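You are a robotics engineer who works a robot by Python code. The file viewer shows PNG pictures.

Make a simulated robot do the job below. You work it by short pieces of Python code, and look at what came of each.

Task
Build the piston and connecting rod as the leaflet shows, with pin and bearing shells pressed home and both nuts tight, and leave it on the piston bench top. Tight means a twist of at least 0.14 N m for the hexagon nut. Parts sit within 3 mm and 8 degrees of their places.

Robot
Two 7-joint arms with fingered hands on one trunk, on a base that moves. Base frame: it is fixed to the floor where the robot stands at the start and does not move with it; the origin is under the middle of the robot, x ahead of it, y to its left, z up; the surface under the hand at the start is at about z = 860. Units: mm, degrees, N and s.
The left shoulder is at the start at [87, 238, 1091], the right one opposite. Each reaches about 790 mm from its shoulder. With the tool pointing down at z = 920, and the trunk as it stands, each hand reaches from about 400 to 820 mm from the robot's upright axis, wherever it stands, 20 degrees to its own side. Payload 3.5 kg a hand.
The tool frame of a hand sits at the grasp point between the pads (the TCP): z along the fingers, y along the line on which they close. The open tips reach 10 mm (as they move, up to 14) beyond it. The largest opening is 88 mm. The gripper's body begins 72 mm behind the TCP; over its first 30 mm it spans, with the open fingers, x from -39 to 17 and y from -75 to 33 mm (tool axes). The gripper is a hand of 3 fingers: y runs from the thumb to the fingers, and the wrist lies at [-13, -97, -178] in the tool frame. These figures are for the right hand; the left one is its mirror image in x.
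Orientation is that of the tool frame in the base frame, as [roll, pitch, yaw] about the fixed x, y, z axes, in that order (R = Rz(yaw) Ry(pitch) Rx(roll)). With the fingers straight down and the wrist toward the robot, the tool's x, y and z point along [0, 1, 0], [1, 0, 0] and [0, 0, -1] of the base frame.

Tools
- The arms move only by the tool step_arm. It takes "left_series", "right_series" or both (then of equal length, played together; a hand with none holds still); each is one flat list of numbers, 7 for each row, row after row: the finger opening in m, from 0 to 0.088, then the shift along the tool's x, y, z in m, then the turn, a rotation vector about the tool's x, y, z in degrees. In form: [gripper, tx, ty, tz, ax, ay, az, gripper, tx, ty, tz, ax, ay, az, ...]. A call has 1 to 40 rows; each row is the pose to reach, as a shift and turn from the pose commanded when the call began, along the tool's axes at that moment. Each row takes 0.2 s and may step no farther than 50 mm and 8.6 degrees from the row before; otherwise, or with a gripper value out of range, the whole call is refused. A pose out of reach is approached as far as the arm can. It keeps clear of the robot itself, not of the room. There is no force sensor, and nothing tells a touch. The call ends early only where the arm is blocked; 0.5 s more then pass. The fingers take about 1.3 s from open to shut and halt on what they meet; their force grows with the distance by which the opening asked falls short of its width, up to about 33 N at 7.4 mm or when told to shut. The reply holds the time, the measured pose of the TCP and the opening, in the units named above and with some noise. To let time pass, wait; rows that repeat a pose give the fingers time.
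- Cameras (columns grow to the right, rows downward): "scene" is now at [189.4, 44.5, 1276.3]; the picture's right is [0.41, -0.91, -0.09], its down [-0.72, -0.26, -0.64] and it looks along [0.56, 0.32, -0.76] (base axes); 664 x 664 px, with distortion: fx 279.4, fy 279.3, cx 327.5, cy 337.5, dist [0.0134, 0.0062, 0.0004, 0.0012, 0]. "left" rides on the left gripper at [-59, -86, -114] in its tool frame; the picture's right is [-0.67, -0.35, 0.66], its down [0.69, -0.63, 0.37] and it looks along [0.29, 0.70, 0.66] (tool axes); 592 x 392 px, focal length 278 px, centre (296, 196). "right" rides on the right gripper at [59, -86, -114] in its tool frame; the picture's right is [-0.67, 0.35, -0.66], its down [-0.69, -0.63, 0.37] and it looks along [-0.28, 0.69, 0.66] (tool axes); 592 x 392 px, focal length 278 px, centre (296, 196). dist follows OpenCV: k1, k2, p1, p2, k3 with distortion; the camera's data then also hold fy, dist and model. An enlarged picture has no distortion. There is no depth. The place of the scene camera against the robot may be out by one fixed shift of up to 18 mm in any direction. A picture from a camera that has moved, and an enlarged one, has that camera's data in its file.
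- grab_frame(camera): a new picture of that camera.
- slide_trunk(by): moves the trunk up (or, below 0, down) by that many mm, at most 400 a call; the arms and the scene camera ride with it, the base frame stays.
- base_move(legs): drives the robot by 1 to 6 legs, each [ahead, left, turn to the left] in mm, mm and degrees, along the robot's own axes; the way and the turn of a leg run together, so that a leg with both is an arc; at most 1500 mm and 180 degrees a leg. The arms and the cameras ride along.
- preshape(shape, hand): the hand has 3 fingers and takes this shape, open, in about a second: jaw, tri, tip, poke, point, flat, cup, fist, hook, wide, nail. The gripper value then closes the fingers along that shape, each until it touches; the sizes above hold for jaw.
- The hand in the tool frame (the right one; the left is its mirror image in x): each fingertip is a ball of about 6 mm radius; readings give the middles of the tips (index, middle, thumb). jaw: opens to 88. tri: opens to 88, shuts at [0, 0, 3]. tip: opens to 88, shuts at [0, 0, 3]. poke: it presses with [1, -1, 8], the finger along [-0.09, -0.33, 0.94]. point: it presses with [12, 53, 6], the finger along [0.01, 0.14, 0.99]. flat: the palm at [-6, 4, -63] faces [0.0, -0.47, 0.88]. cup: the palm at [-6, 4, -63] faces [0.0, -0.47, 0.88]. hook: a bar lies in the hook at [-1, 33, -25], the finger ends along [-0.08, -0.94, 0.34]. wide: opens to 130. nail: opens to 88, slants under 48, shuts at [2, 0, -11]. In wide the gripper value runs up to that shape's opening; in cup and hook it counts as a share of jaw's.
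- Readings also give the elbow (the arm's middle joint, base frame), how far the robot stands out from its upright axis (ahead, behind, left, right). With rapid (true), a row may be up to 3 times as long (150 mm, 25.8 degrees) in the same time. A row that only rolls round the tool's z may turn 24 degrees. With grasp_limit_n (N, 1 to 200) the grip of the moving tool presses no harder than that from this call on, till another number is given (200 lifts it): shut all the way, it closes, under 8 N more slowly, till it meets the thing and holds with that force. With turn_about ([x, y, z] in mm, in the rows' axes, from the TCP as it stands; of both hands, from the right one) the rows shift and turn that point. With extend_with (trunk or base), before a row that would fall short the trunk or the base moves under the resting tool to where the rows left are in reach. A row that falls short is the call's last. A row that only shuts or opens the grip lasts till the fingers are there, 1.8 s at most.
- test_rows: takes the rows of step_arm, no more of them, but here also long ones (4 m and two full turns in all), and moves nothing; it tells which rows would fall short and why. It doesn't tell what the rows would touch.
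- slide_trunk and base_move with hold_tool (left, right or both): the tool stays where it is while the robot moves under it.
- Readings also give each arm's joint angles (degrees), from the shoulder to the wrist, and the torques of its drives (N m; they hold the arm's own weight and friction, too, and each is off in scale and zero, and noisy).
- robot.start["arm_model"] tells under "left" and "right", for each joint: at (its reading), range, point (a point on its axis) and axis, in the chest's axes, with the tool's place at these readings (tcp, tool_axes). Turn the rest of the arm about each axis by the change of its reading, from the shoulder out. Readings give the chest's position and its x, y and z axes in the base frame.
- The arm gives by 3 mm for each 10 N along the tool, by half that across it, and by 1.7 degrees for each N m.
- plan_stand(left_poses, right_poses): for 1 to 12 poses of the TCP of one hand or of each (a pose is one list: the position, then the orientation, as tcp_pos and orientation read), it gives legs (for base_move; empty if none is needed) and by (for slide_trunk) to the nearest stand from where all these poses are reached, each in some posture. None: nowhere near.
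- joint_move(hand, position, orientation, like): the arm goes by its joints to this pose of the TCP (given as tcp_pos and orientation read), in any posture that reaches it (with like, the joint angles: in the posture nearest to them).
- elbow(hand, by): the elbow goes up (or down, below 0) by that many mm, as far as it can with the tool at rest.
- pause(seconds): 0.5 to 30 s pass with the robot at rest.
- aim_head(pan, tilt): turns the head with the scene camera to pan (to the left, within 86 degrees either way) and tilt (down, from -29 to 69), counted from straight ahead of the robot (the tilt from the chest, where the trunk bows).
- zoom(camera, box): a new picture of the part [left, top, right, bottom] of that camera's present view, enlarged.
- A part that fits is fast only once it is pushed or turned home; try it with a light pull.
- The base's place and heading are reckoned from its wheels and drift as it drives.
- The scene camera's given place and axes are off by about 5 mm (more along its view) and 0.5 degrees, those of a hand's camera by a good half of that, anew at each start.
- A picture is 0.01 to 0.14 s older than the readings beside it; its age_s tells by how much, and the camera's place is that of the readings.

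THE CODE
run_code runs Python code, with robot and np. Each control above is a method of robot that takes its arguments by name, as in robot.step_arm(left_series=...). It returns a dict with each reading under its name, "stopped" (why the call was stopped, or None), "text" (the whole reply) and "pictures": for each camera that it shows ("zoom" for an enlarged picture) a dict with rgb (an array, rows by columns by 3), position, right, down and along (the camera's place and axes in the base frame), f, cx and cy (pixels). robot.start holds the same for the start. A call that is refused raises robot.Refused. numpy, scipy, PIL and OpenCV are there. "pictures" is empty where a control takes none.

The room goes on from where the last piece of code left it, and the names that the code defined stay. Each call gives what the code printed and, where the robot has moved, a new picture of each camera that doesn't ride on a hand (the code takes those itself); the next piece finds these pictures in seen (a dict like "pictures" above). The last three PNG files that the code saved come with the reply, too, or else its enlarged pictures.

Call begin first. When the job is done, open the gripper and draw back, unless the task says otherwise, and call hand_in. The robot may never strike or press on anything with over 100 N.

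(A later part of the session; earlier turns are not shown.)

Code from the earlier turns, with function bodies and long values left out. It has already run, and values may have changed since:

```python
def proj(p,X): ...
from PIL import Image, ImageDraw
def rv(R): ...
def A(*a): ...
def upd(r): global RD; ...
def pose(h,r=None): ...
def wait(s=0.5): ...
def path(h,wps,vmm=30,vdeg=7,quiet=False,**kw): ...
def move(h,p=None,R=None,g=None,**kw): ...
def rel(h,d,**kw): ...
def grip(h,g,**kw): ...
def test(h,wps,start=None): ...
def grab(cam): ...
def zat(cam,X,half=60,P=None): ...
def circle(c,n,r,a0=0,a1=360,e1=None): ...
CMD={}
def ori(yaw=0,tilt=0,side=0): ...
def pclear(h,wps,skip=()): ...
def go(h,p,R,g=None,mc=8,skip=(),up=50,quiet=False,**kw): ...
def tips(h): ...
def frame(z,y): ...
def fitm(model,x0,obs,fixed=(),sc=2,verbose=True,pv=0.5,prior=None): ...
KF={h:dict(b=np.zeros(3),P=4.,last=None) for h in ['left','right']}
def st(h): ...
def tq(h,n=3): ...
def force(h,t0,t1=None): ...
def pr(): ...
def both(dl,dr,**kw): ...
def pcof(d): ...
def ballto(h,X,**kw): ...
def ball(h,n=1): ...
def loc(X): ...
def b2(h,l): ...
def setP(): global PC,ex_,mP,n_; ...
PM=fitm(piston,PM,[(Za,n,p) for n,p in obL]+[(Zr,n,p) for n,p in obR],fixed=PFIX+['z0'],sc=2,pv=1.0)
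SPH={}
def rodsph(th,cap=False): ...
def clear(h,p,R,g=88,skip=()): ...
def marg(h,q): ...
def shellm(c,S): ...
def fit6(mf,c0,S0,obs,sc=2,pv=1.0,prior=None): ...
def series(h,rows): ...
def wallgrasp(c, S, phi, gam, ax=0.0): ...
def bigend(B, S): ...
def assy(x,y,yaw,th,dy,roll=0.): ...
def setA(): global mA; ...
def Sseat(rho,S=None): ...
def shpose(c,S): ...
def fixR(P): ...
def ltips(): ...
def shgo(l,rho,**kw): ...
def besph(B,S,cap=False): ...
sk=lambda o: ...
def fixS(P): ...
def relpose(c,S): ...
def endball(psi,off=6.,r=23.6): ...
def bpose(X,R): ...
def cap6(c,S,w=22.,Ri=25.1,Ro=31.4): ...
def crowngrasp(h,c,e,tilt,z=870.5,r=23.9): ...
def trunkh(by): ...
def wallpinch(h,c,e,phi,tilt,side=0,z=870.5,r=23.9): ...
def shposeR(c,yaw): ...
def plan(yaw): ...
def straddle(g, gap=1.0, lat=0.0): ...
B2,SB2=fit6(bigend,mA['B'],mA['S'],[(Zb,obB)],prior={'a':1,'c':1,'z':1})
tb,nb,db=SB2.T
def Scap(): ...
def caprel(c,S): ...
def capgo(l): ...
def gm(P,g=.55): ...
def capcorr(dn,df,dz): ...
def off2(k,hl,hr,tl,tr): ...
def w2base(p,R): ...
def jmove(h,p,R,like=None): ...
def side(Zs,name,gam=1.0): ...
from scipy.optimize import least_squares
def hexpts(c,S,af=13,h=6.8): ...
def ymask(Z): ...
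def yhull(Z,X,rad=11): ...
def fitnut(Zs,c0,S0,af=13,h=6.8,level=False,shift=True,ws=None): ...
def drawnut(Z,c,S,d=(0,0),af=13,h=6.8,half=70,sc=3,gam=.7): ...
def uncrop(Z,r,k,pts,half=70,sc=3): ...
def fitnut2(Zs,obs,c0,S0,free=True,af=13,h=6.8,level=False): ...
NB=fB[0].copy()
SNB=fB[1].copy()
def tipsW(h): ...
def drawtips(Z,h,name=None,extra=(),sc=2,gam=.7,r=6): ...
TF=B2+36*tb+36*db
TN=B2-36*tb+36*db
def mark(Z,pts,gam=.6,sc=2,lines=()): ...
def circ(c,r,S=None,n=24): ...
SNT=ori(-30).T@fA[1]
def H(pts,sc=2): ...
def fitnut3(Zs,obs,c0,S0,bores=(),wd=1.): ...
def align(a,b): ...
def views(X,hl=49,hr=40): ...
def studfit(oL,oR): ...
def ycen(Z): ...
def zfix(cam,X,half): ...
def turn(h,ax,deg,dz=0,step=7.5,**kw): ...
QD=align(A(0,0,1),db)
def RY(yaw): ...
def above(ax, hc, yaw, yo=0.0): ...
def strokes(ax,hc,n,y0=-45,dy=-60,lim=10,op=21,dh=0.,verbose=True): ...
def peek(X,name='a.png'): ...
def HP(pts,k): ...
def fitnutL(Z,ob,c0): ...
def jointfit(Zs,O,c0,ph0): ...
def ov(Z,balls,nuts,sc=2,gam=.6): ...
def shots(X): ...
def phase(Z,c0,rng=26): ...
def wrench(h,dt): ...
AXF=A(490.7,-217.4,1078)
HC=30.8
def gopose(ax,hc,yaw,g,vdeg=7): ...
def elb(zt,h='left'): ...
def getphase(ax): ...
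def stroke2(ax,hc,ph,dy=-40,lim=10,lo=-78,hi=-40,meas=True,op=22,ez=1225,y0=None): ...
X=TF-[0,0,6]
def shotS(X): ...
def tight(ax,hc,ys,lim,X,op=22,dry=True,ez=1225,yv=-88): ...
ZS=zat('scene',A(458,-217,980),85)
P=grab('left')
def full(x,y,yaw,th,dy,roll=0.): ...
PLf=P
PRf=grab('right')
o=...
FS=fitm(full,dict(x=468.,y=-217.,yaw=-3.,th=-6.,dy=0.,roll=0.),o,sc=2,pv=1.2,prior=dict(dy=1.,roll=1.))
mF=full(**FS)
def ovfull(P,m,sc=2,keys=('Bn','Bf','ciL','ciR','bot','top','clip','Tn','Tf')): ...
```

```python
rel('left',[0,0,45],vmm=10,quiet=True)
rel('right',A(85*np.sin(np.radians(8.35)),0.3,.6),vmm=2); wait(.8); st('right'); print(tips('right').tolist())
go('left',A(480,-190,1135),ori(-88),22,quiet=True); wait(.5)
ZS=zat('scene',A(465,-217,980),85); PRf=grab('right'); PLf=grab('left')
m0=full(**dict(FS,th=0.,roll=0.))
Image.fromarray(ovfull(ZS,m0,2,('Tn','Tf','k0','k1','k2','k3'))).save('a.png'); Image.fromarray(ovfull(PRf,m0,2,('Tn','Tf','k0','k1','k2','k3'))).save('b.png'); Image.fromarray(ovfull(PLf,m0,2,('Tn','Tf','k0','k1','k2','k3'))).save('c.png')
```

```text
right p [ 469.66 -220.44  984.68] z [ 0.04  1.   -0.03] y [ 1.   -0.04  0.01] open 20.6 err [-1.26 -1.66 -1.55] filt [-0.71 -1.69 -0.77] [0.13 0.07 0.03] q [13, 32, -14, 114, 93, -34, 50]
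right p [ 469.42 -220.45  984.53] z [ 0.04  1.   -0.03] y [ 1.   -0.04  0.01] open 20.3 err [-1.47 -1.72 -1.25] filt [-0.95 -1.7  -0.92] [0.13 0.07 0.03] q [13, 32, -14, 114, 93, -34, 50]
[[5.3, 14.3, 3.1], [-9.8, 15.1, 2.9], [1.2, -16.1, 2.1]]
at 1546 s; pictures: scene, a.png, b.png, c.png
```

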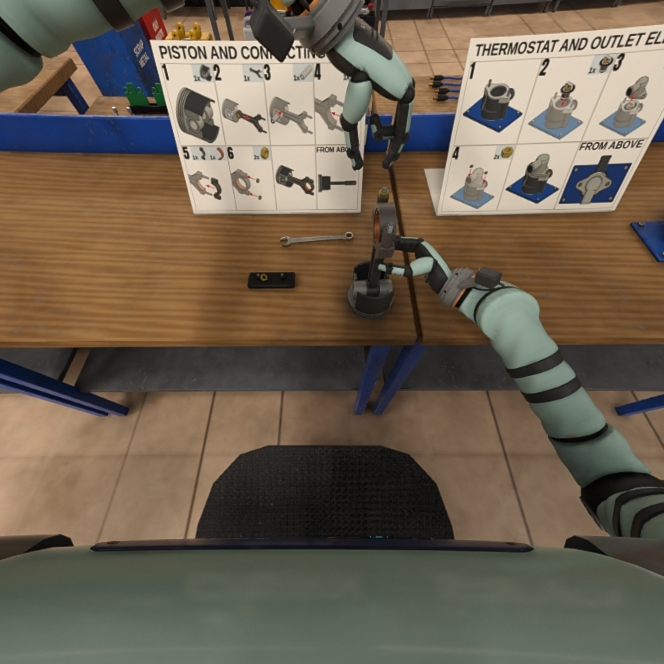

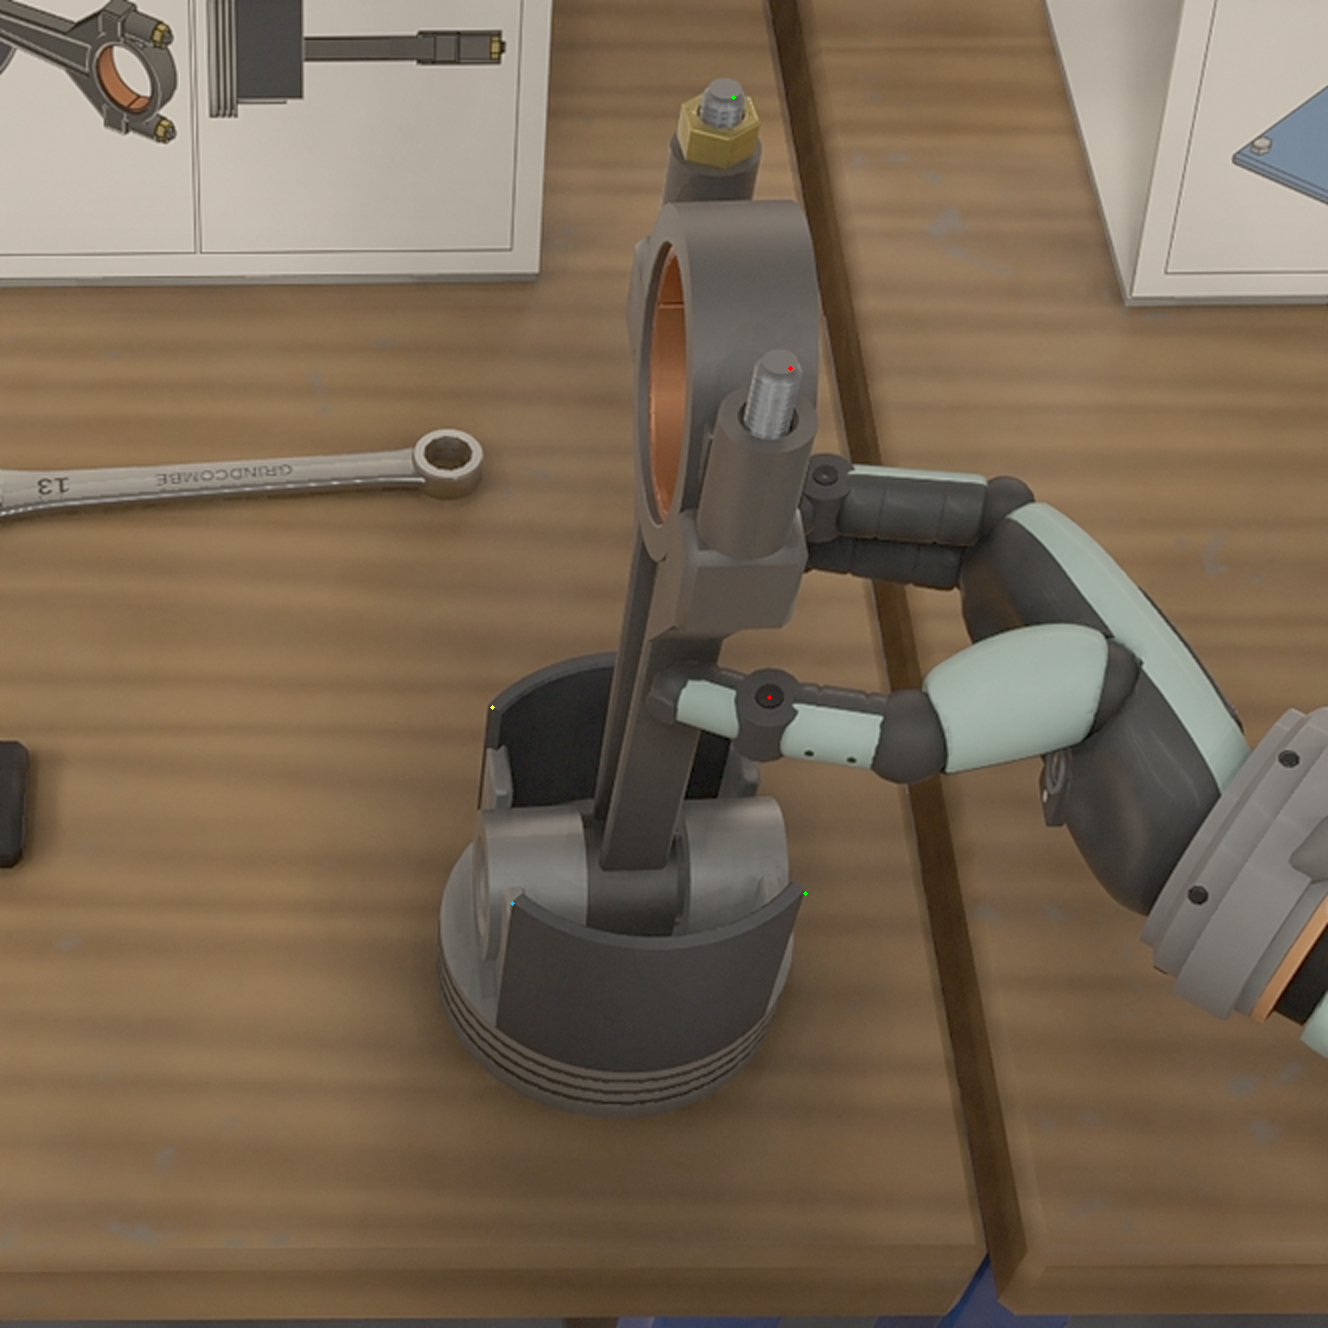

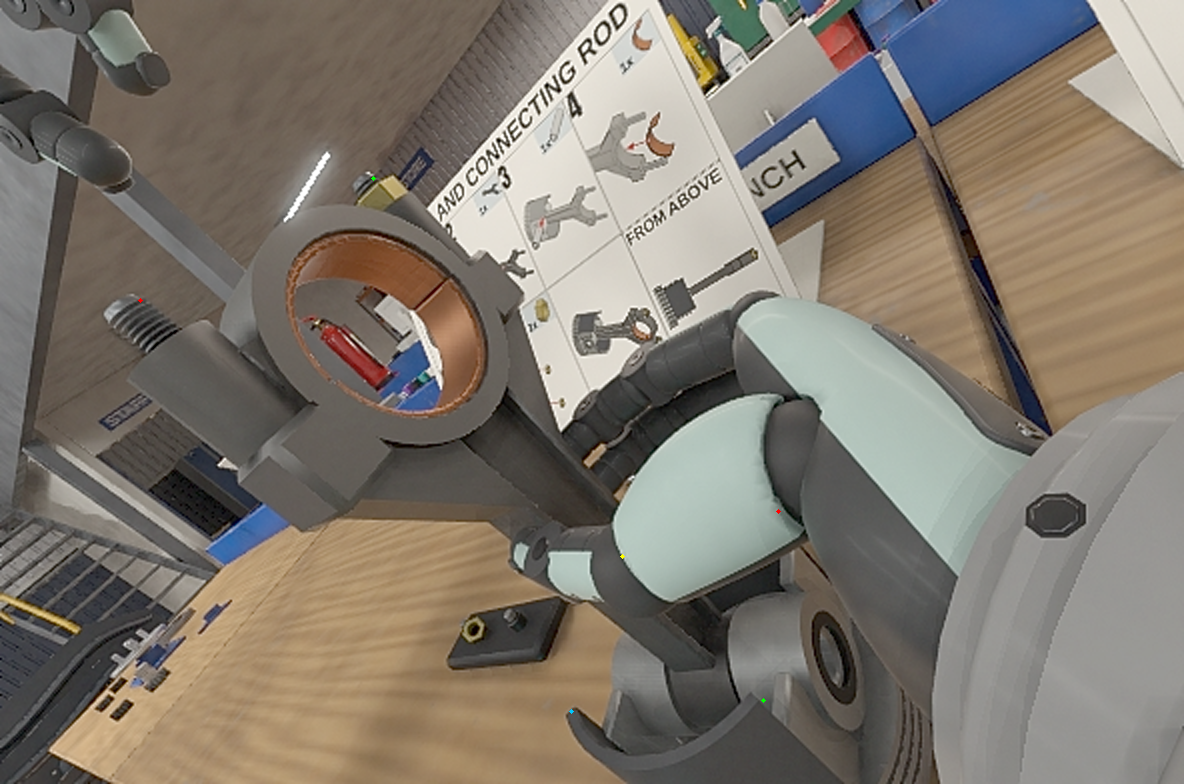

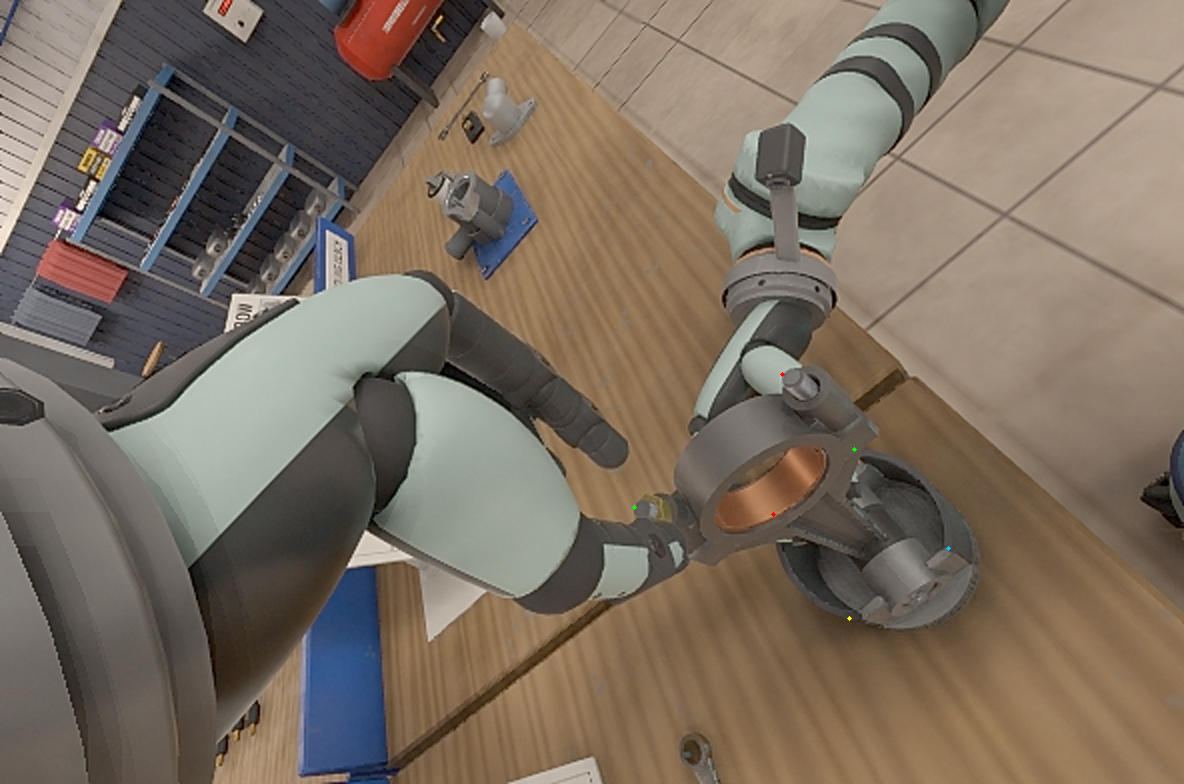

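```python
o=[(ZS,'Tn',[(779,361)]),(ZS,'Tf',[(724,88)]),(ZS,'k0',[(512,898)]),(ZS,'k3',[(806,888)]),(ZS,'k1',[(490,703)]),(ZS,'bot',[(620,1114),(500,1068),(740,1065)]),
   (PRf,'Tn',[(122,305)]),(PRf,'Tf',[(364,180)]),(PRf,'k3',[(755,694)]),(PRf,'k0',[(569,711)]),(PRf,'ciR',[(287,290),(340,231),(420,256),(486,350),(465,400),(420,417),(340,385)]),
   (PLf,'Tn',[(793,376)]),(PLf,'Tf',[(643,507)]),(PLf,'ciL',[(715,515),(740,485),(800,447),(828,460),(790,510),(740,532)])]
FS=fitm(full,dict(FS,th=0.,dy=0.,roll=0.),o,sc=2,pv=1.2,prior=dict(dy=1.,roll=1.))
def setF():
    global mF,B2,SB2,tb,nb,db,TF,TN,QD
    mF=full(**FS); B2=mF['B']; SB2=mF['S']; tb,nb,db=SB2.T; TF=B2+36*tb+36*db; TN=B2-36*tb+36*db; QD=align(A(0,0,1),db)
    PM.update(x=FS['x'],y=FS['y'],yaw=FS['yaw']); setP()
    o=[tuple(r) for r in besph(B2,SB2)]
    for a in range(-90,91,15):
        for y in (-7,0,7): o.append((*(B2+27.4*(np.cos(np.radians(a))*db+np.sin(np.radians(a))*tb)+y*nb),4))
    for s in (-1,1):
        for l in (6,14,20): o.append((*(B2+s*36*tb+l*db),8.7))
    SPH['rod']=np.array(o); print(B2,db,TF,TN)
setF()
RB=frame(-SNB[:,2],SNB[:,0]); print(RB)
pB=NB-RB@A(0,0,3)
w=[(A(490,-60,1110),ori(-60),22),(pB+[0,0,110],ori(-30),22),(pB-RB[:,2]*45,RB,24),(pB-RB[:,2]*16,RB,24)]
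print(test('left',w),pclear('left',w))
print(test('left',w+[(pB,RB,24)]))
```

```text
x=469.29(0.71), y=-218.93(0.77), yaw=1.72(0.10), th=-0.34(0.06), dy=-0.32(0.60), roll=-0.93(0.19)
rms [('Tn', 0.22), ('Tf', 0.24), ('k0', 0.16), ('k3', 0.21), ('k1', 0.59), ('bot', 1.17), ('Tn', 0.14), ('Tf', 1.08), ('k3', 0.82), ('k0', 1.23), ('ciR', 0.92), ('Tn', 0.54), ('Tf', 0.07), ('ciL', 0.98)] views [[-0.4, -0.4, -2.1], [0.3, -1.2, -1.7], [0.1, 1.8, 4.1]]
[ 468.34 -216.85 1048.47] [-0.01  0.02  1.  ] [ 504.1  -215.2  1084.68] [ 432.13 -217.36 1084.25]
[[ 0.36  0.9   0.25]
 [ 0.7  -0.44  0.56]
 [ 0.62 -0.03 -0.79]]
every row is in reach
left fingertips at the last pose, as now bent (base frame): [[505.0, 313.0, 889.0], [481.0, 298.0, 927.0], [472.0, 322.0, 890.0]] (-6.0, 'holder')
every row is in reach
left fingertips at the last pose, as now bent (base frame): [[508.0, 322.0, 876.0], [484.0, 307.0, 915.0], [474.0, 331.0, 878.0]]
at 1546 s; pictures: scene
```

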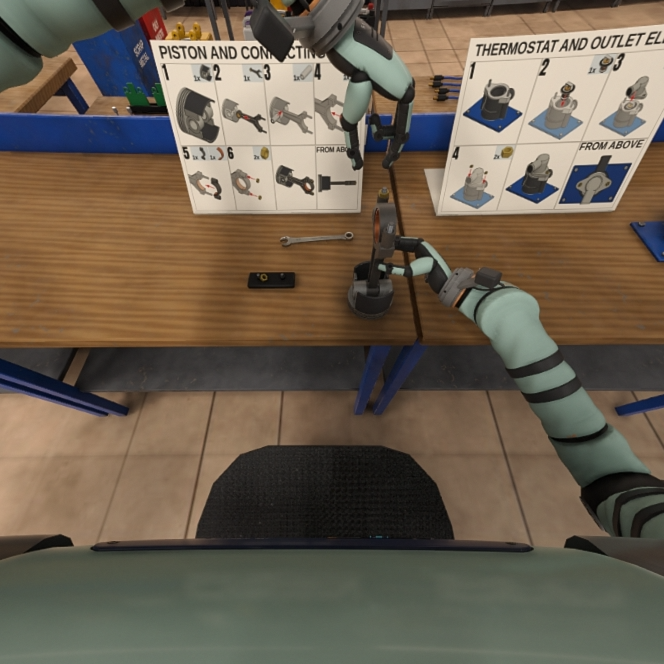

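```python
print(pclear('left',w,skip=('holder',)))
path('left',w[:3],vmm=25,quiet=True); wait(.5); st('left'); print(RD['left_elbow'])
move('left',pB-RB[:,2]*16-KF['left']['b'],RB,g=24,vmm=8,quiet=True); wait(.6); st('left')
Z=zat('left',NB,45); drawtips(Z,'left','a.png',[hexpts(NB,SNB,13,6.5)]);
ZS=zat('scene',NB,55); Image.fromarray(ov(ZS,tipsW('left'),[hexpts(NB,SNB,13,6.5)],sc=1)).save('b.png')
```

```text
(19.0, 'table')
left p [507.89 -25.54 914.96] z [ 0.26  0.56 -0.79] y [ 0.89 -0.45 -0.03] open 21.8 err [ 1.1  -1.31  0.05] filt [ 1.06 -1.34  0.01] [-0.04 -0.03 -0.33] q [94, 39, -99, 111, 68, -102, 98]
[299.6, 476.6, 1193.3]
left p [513.29  -7.32 891.91] z [ 0.25  0.56 -0.79] y [ 0.89 -0.45 -0.03] open 21.8 err [-0.89 -0.17 -0.54] filt [ 0.19 -0.82 -0.24] [-0.22  0.06 -0.23] q [90, 41, -100, 110, 62, -99, 96]
at 1552 s; pictures: scene, a.png, b.png
```

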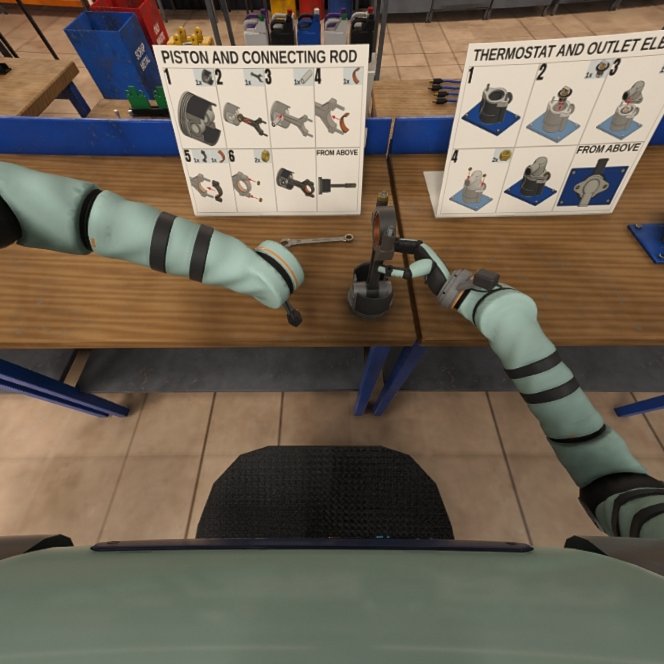

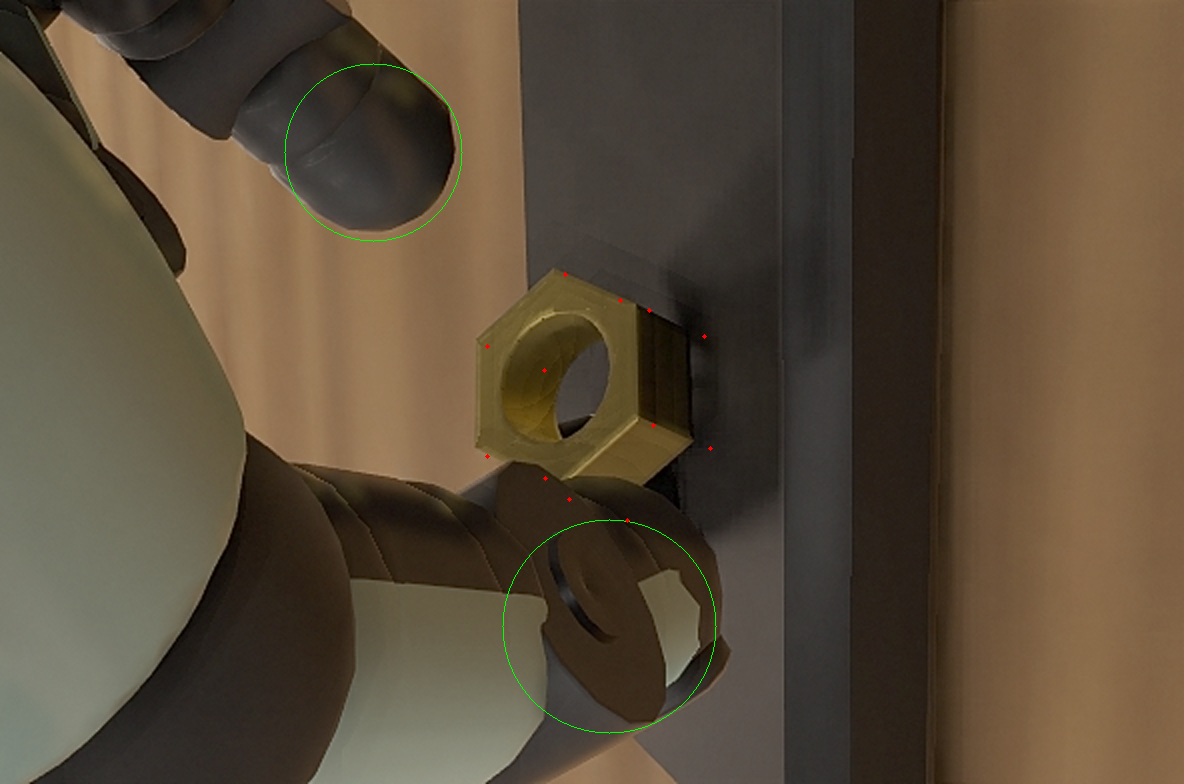

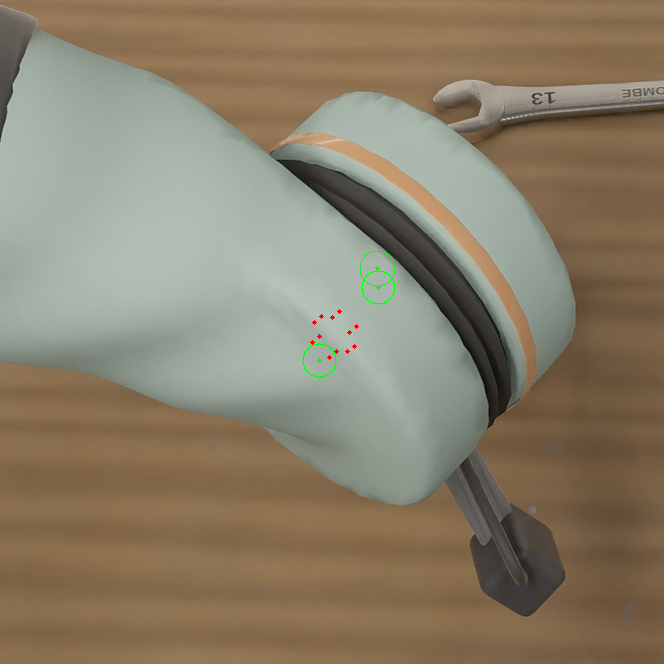

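```python
NB=NB+RB@A(.2,.7,-.8); pB=NB-RB@A(0,0,3)
move('left',pB-KF['left']['b'],RB,g=22,vmm=4,quiet=True); wait(.6); st('left')
Z=zat('left',NB,45); i1=drawtips(Z,'left',None,[hexpts(NB,SNB,13,6.5)],sc=1)
grip('left',0,grasp_limit_n=5); wait(1); print(RD['left_opening'],tips('left').tolist())
Z=zat('left',NB,45); i2=drawtips(Z,'left',None,[hexpts(NB,SNB,13,6.5)],sc=1)
Image.fromarray(np.concatenate([i1,i2],1)).save('a.png')
```

```text
left p [518.66   0.87 881.47] z [ 0.26  0.56 -0.79] y [ 0.89 -0.45 -0.02] open 24.8 err [ 0.19 -0.41  1.56] filt [ 0.15 -0.51  0.93] [-0.23 -0.38 -0.24] q [90, 41, -102, 109, 60, -96, 96]
left p [518.7    0.74 881.84] z [ 0.26  0.56 -0.79] y [ 0.89 -0.45 -0.02] open 7.7 err [ 0.3  -0.93  2.06] filt [ 0.2  -0.65  1.29] [-0.23 -0.38 -0.34] q [90, 41, -102, 109, 60, -96, 96]
7.0 [[0.6, 12.2, 3.5], [7.2, -2.1, -47.3], [0.4, -9.7, 3.2]]
at 1557 s; pictures: scene, a.png
```

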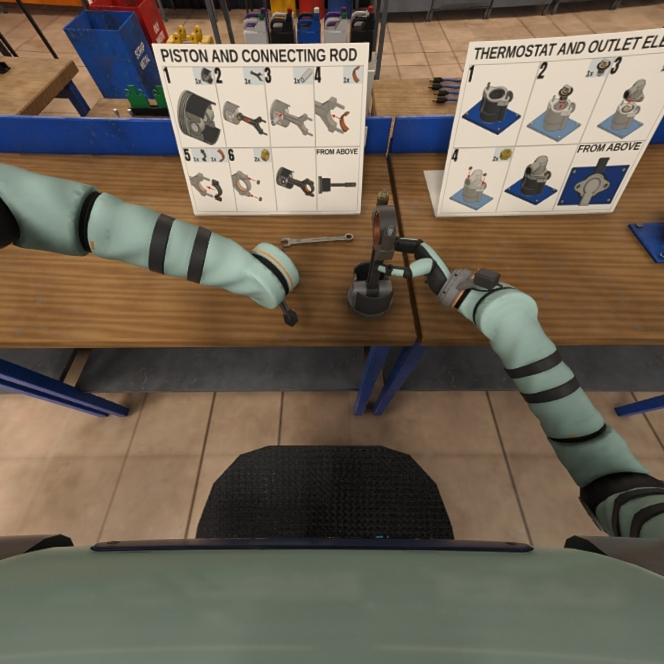

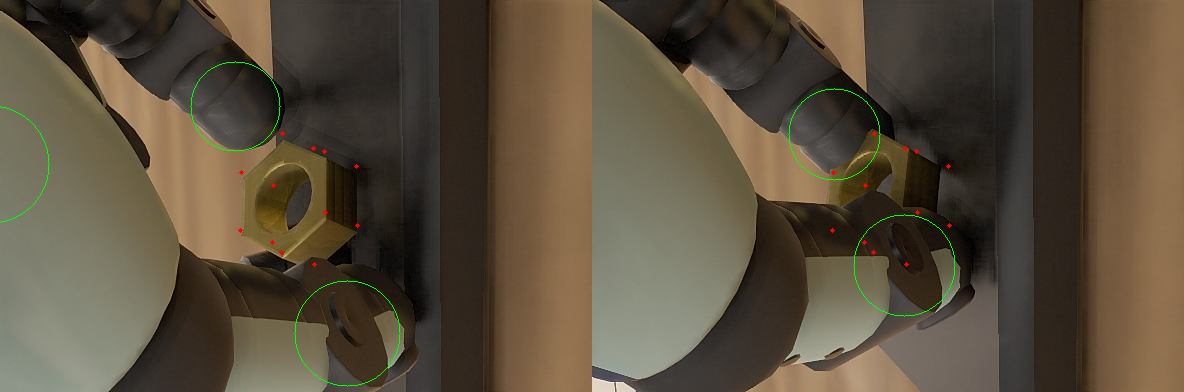

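```python
rel('left',-RB[:,2]*8+A(0,0,6),vmm=4,quiet=True); wait(.5)
p,R=pose('left'); Z=zat('left',p+R@A(0,0,3),45); i1=mark(Z,[],sc=1)
move('left',A(520,-10,905),ori(-26),vmm=5,vdeg=4); wait(1.5); print(RD['left_opening'],tips('left').tolist())
p,R=pose('left'); Z=zat('left',p+R@A(0,0,3),45); i2=mark(Z,[],sc=1)
Image.fromarray(np.concatenate([i1,i2],1)).save('a.png')
ZS=zat('scene',p,55); Image.fromarray(mark(ZS,[],sc=2)[400:900,400:900]).save('b.png')
ZR=zat('right',p,40); Image.fromarray(mark(ZR,[],sc=2)).save('c.png')
```

```text
left p [520.3  -10.33 905.07] z [-0.01 -0.   -1.  ] y [ 0.9  -0.44 -0.  ] open 6.4 err [ 0.37 -0.41 -0.3 ] filt [ 0.3  -0.33  0.07] [-0.27  0.36 -0.3 ] q [84, 58, -89, 109, 66, -54, 76]
6.4 [[-0.3, 10.4, 4.2], [7.8, -3.1, -45.0], [-0.9, -10.5, 3.2]]
at 1562 s; pictures: scene, a.png, b.png, c.png
```

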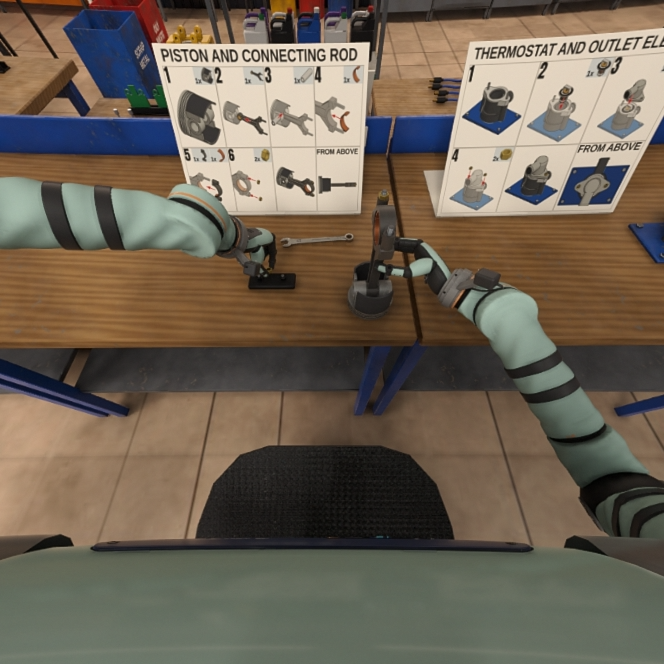

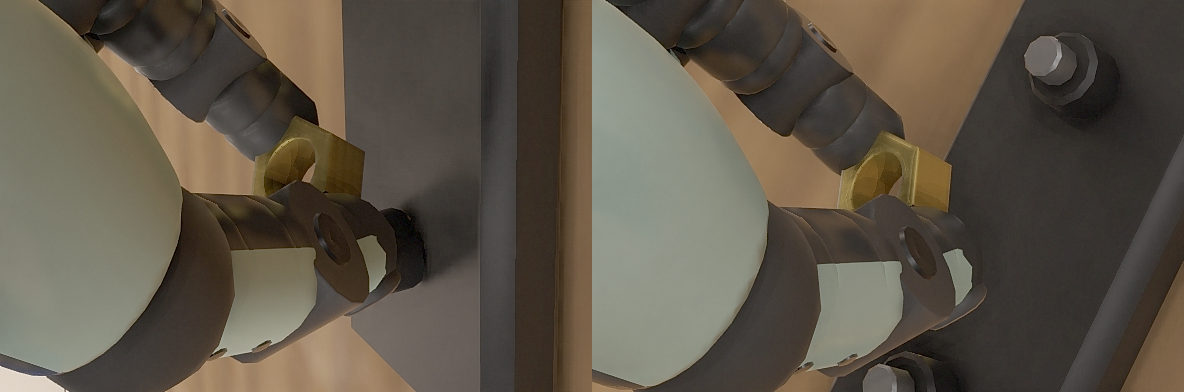

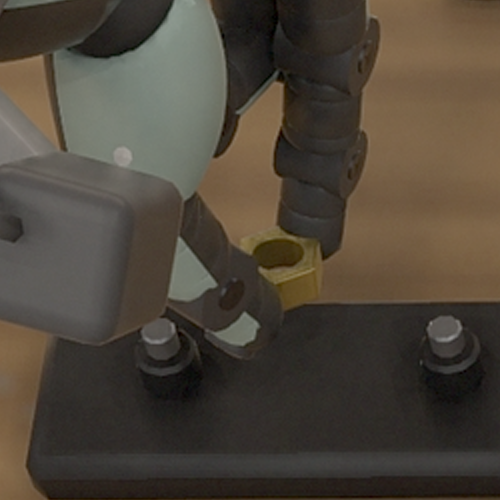

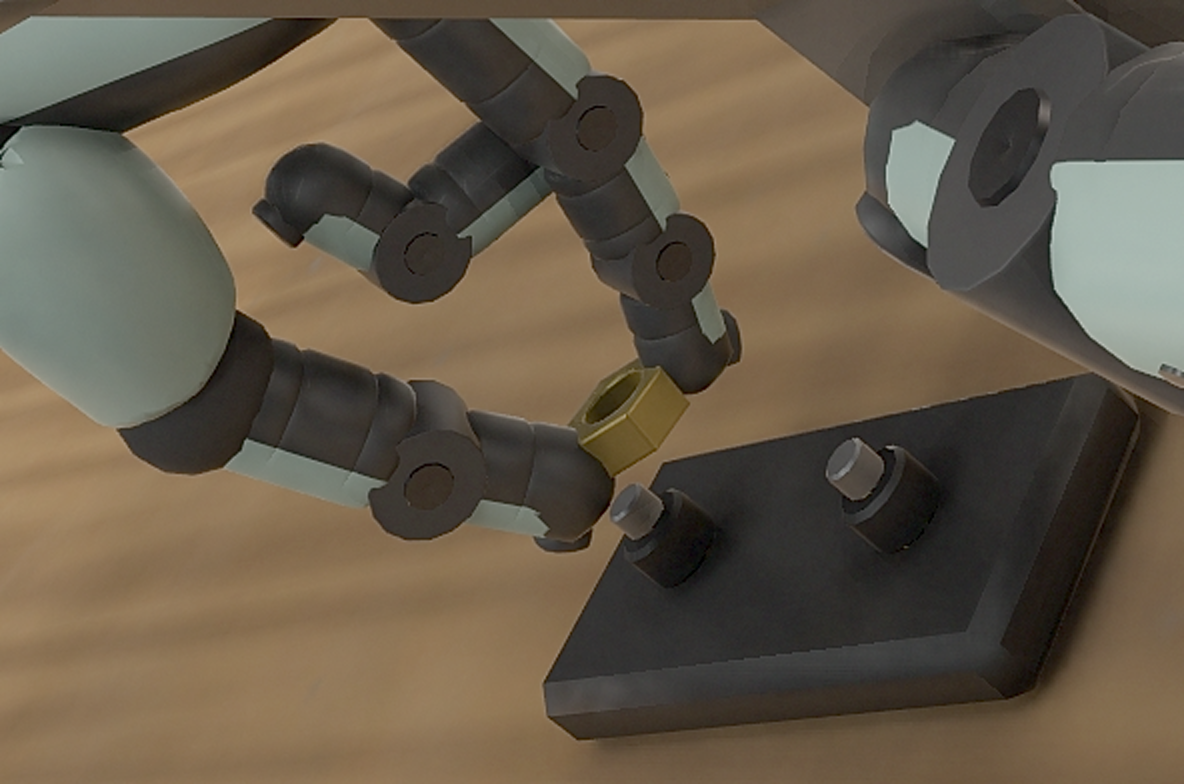

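```python
w=[(A(490,-40,1060),ori(-40),None),(A(440,-130,1130),ori(-55),None),(TN+[0,0,40],ori(-55),None),(TN+[0,0,6.3+12],ori(-55),None)]
print(test('left',w),pclear('left',w))
path('left',w[:3],vmm=25,quiet=True); elb(1225); path('left',w[3:],vmm=8,quiet=True); wait(.7); st('left')
ZL,ZR=views(TN+[0,0,6],49,55); ZS=zat('scene',TN+[0,0,6],55)
p,R=pose('left')
Image.fromarray(mark(ZL,[TN-.7*db,circ(TN-13*db,8.65)])).save('a.png'); Image.fromarray(mark(ZR,[TN-.7*db,circ(TN-13*db,8.65)])).save('b.png'); Image.fromarray(mark(ZS,[],sc=2)[350:950,350:950]).save('c.png')
```

```text
every row is in reach
left fingertips at the last pose, as now bent (base frame): [[453.0, 86.0, 1099.0], [448.0, 101.0, 1148.0], [438.0, 100.0, 1100.0]] (9.7, 'rod')
left p [ 432.41 -218.1  1103.01] z [-0. -0. -1.] y [ 0.58 -0.82  0.  ] open 7.3 err [ 0.49 -0.82 -0.05] filt [ 0.28 -0.74  0.46] [-0.14  0.02  0.1 ] q [97, 33, -60, 104, 100, -86, 63]
at 1569 s; pictures: scene, a.png, b.png, c.png
```

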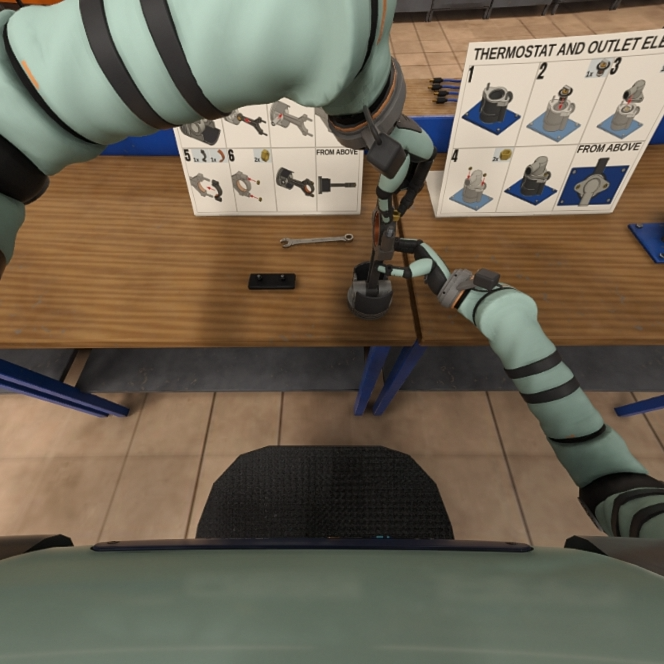

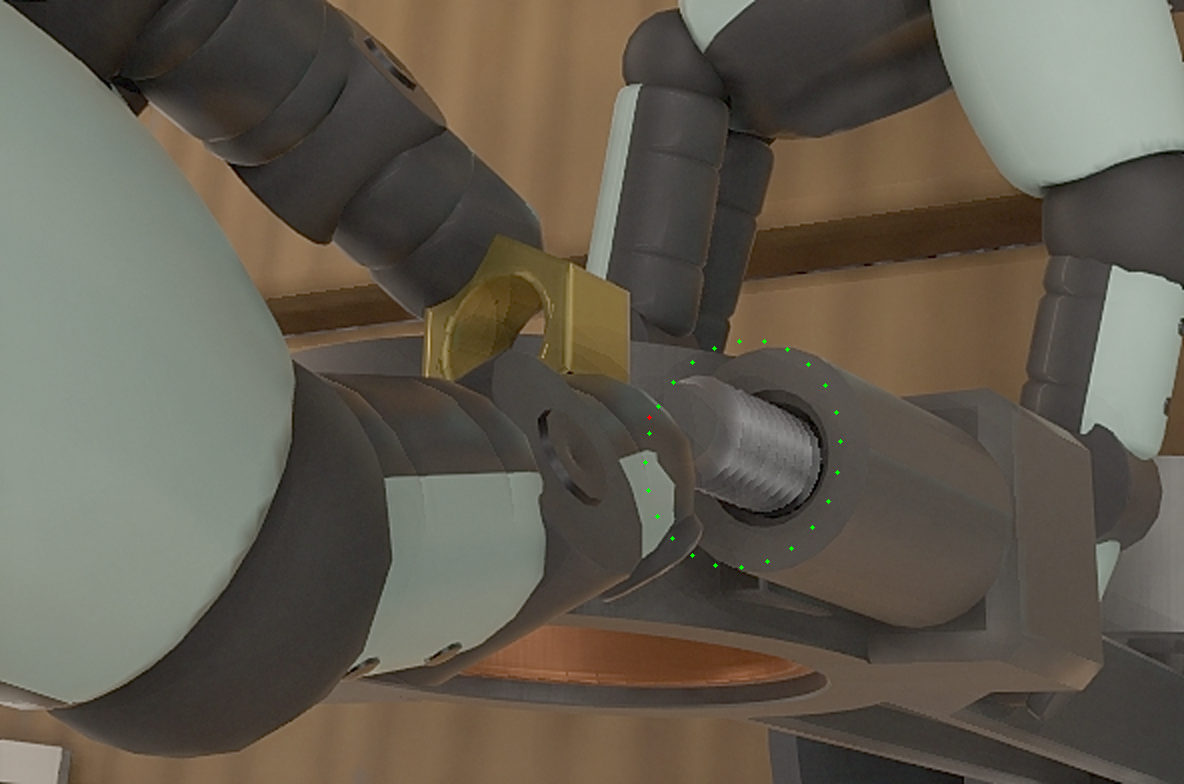

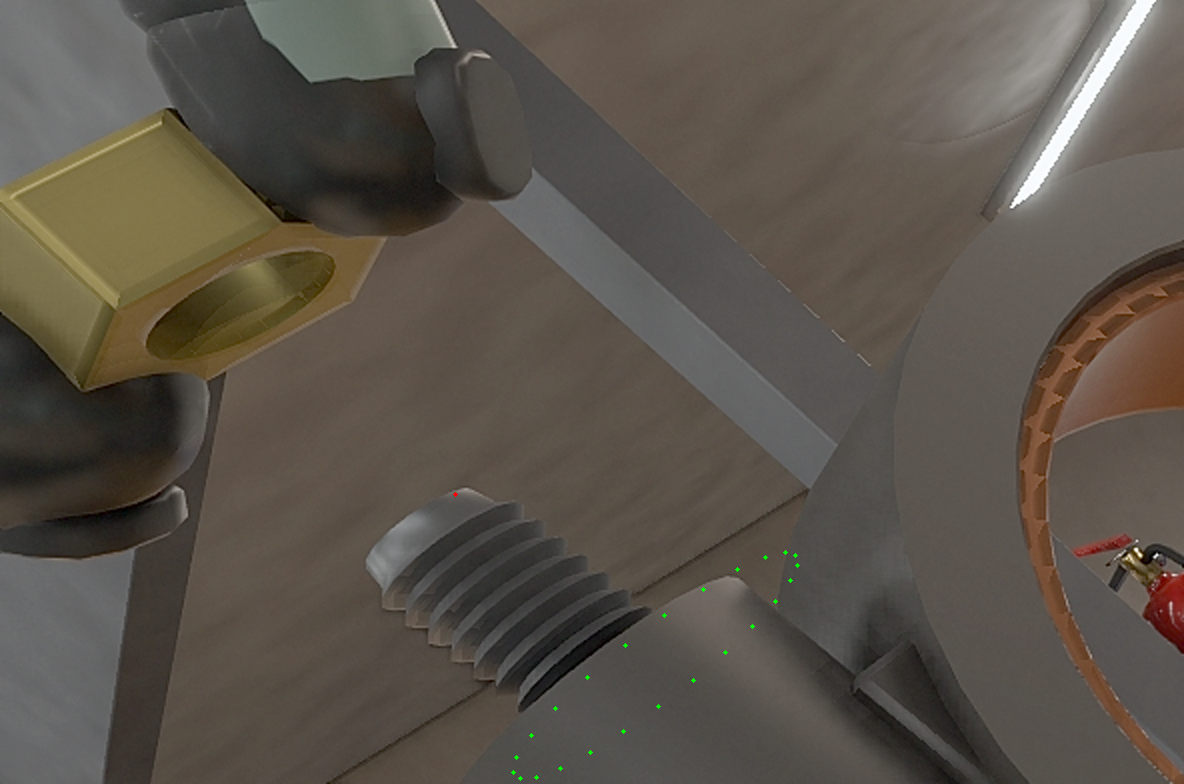

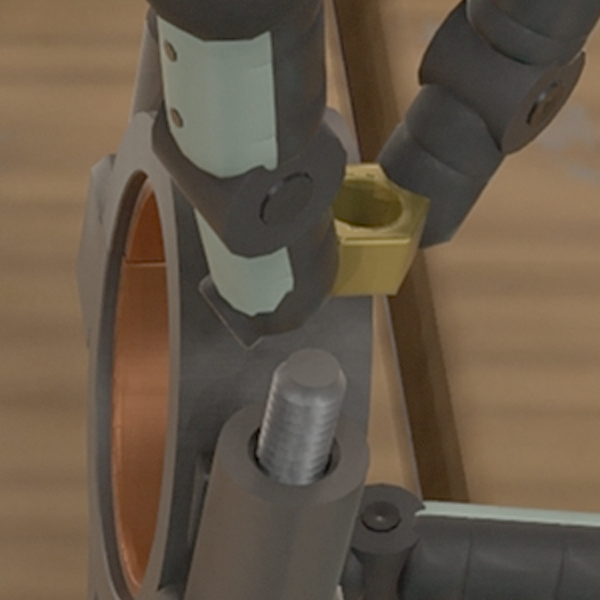

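```python
obs=[(H([(497,235),(570,262),(567,372),(425,308)]),H([(630,290)])),(H([(168,108),(2,190)]),H([(283,222),(116,310),(84,391),(353,301),(386,238)]))]
fn=fitnut3([ZL,ZR],obs,p+R@A(0,0,3),R@SNT,[(0,1,H((494,333))),(1,-1,H((241,305)))],wd=2); print(fn)
def studfit2(oL,oR,x0):
    def res(x):
        return np.r_[proj(ZL,x-12.3*db)[0]+fn[3][:2]-H(oL), proj(ZR,x)[0]+fn[3][2:]-H(oR)]
    r=least_squares(res,x0); return r.x,r.fun
tip,e=studfit2((768,458),(418,527),TN); print(tip,e)
d=SB2.T@(fn[0]-3.25*fn[1][:,2]-tip); print('offset bottom',d,'tilt',SB2.T@fn[1][:,2],'in tool',R.T@(fn[0]-p))
im=np.concatenate([drawnut(Z,fn[0],fn[1],fn[3][2*k:2*k+2],13,6.5,half=110,sc=2) for k,Z in enumerate([ZL,ZR])],1); Image.fromarray(im).save('a.png')
```

```text
(array([ 432.83, -217.93, 1098.75]), array([[ 0.99, -0.11,  0.07],
       [ 0.11,  0.99, -0.05],
       [-0.06,  0.06,  1.  ]]), np.float64(40.002901048031475), array([ 4.75, -5.15, -5.65, -0.54]))
[ 430.56 -216.06 1083.18] [ 0.84  0.5   0.14 -0.67]
offset bottom [ 2.07 -1.96 12.29] tilt [ 0.07 -0.07  0.99] in tool [ 0.32 -0.09  3.75]
at 1569 s; pictures: a.png
```

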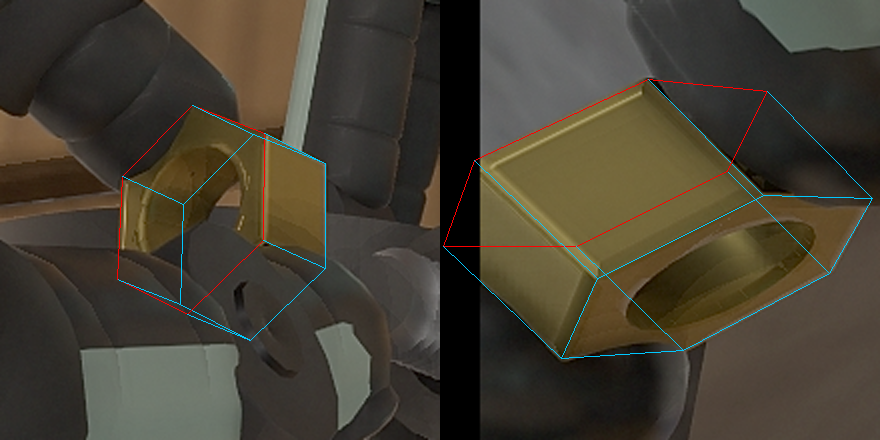

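```python
pc,Rc=CMD['left']; NTc=A(0.3,0,3.7); cN=pc+Rc@NTc
Q=align(fn[1][:,2],db); print(rv(Q))
d=SB2.T@(fn[0]-tip); cN2=cN-SB2@(d-A(0,0,3.25+3))
R2=Q@Rc; move('left',cN2-R2@NTc,R2,vmm=4,vdeg=2); wait(.6)
ZL,ZR=views(TN+[-1,1,2],49,55); Image.fromarray(mark(ZL,[])).save('a.png'); Image.fromarray(mark(ZR,[])).save('b.png')
ZS=zat('scene',TN,55); Image.fromarray(mark(ZS,[],sc=2)[350:950,350:950]).save('c.png')
```

```text
[-3.91 -4.21  0.04]
left p [ 429.87 -215.41 1093.9 ] z [ 0.07 -0.07 -1.  ] y [ 0.57 -0.81  0.1 ] open 7.3 err [0.36 0.5  1.1 ] filt [ 0.31 -0.28  0.69] [0.02 0.01 0.1 ] q [92, 34, -58, 110, 91, -84, 66]
at 1570 s; pictures: scene, a.png, b.png, c.png
```

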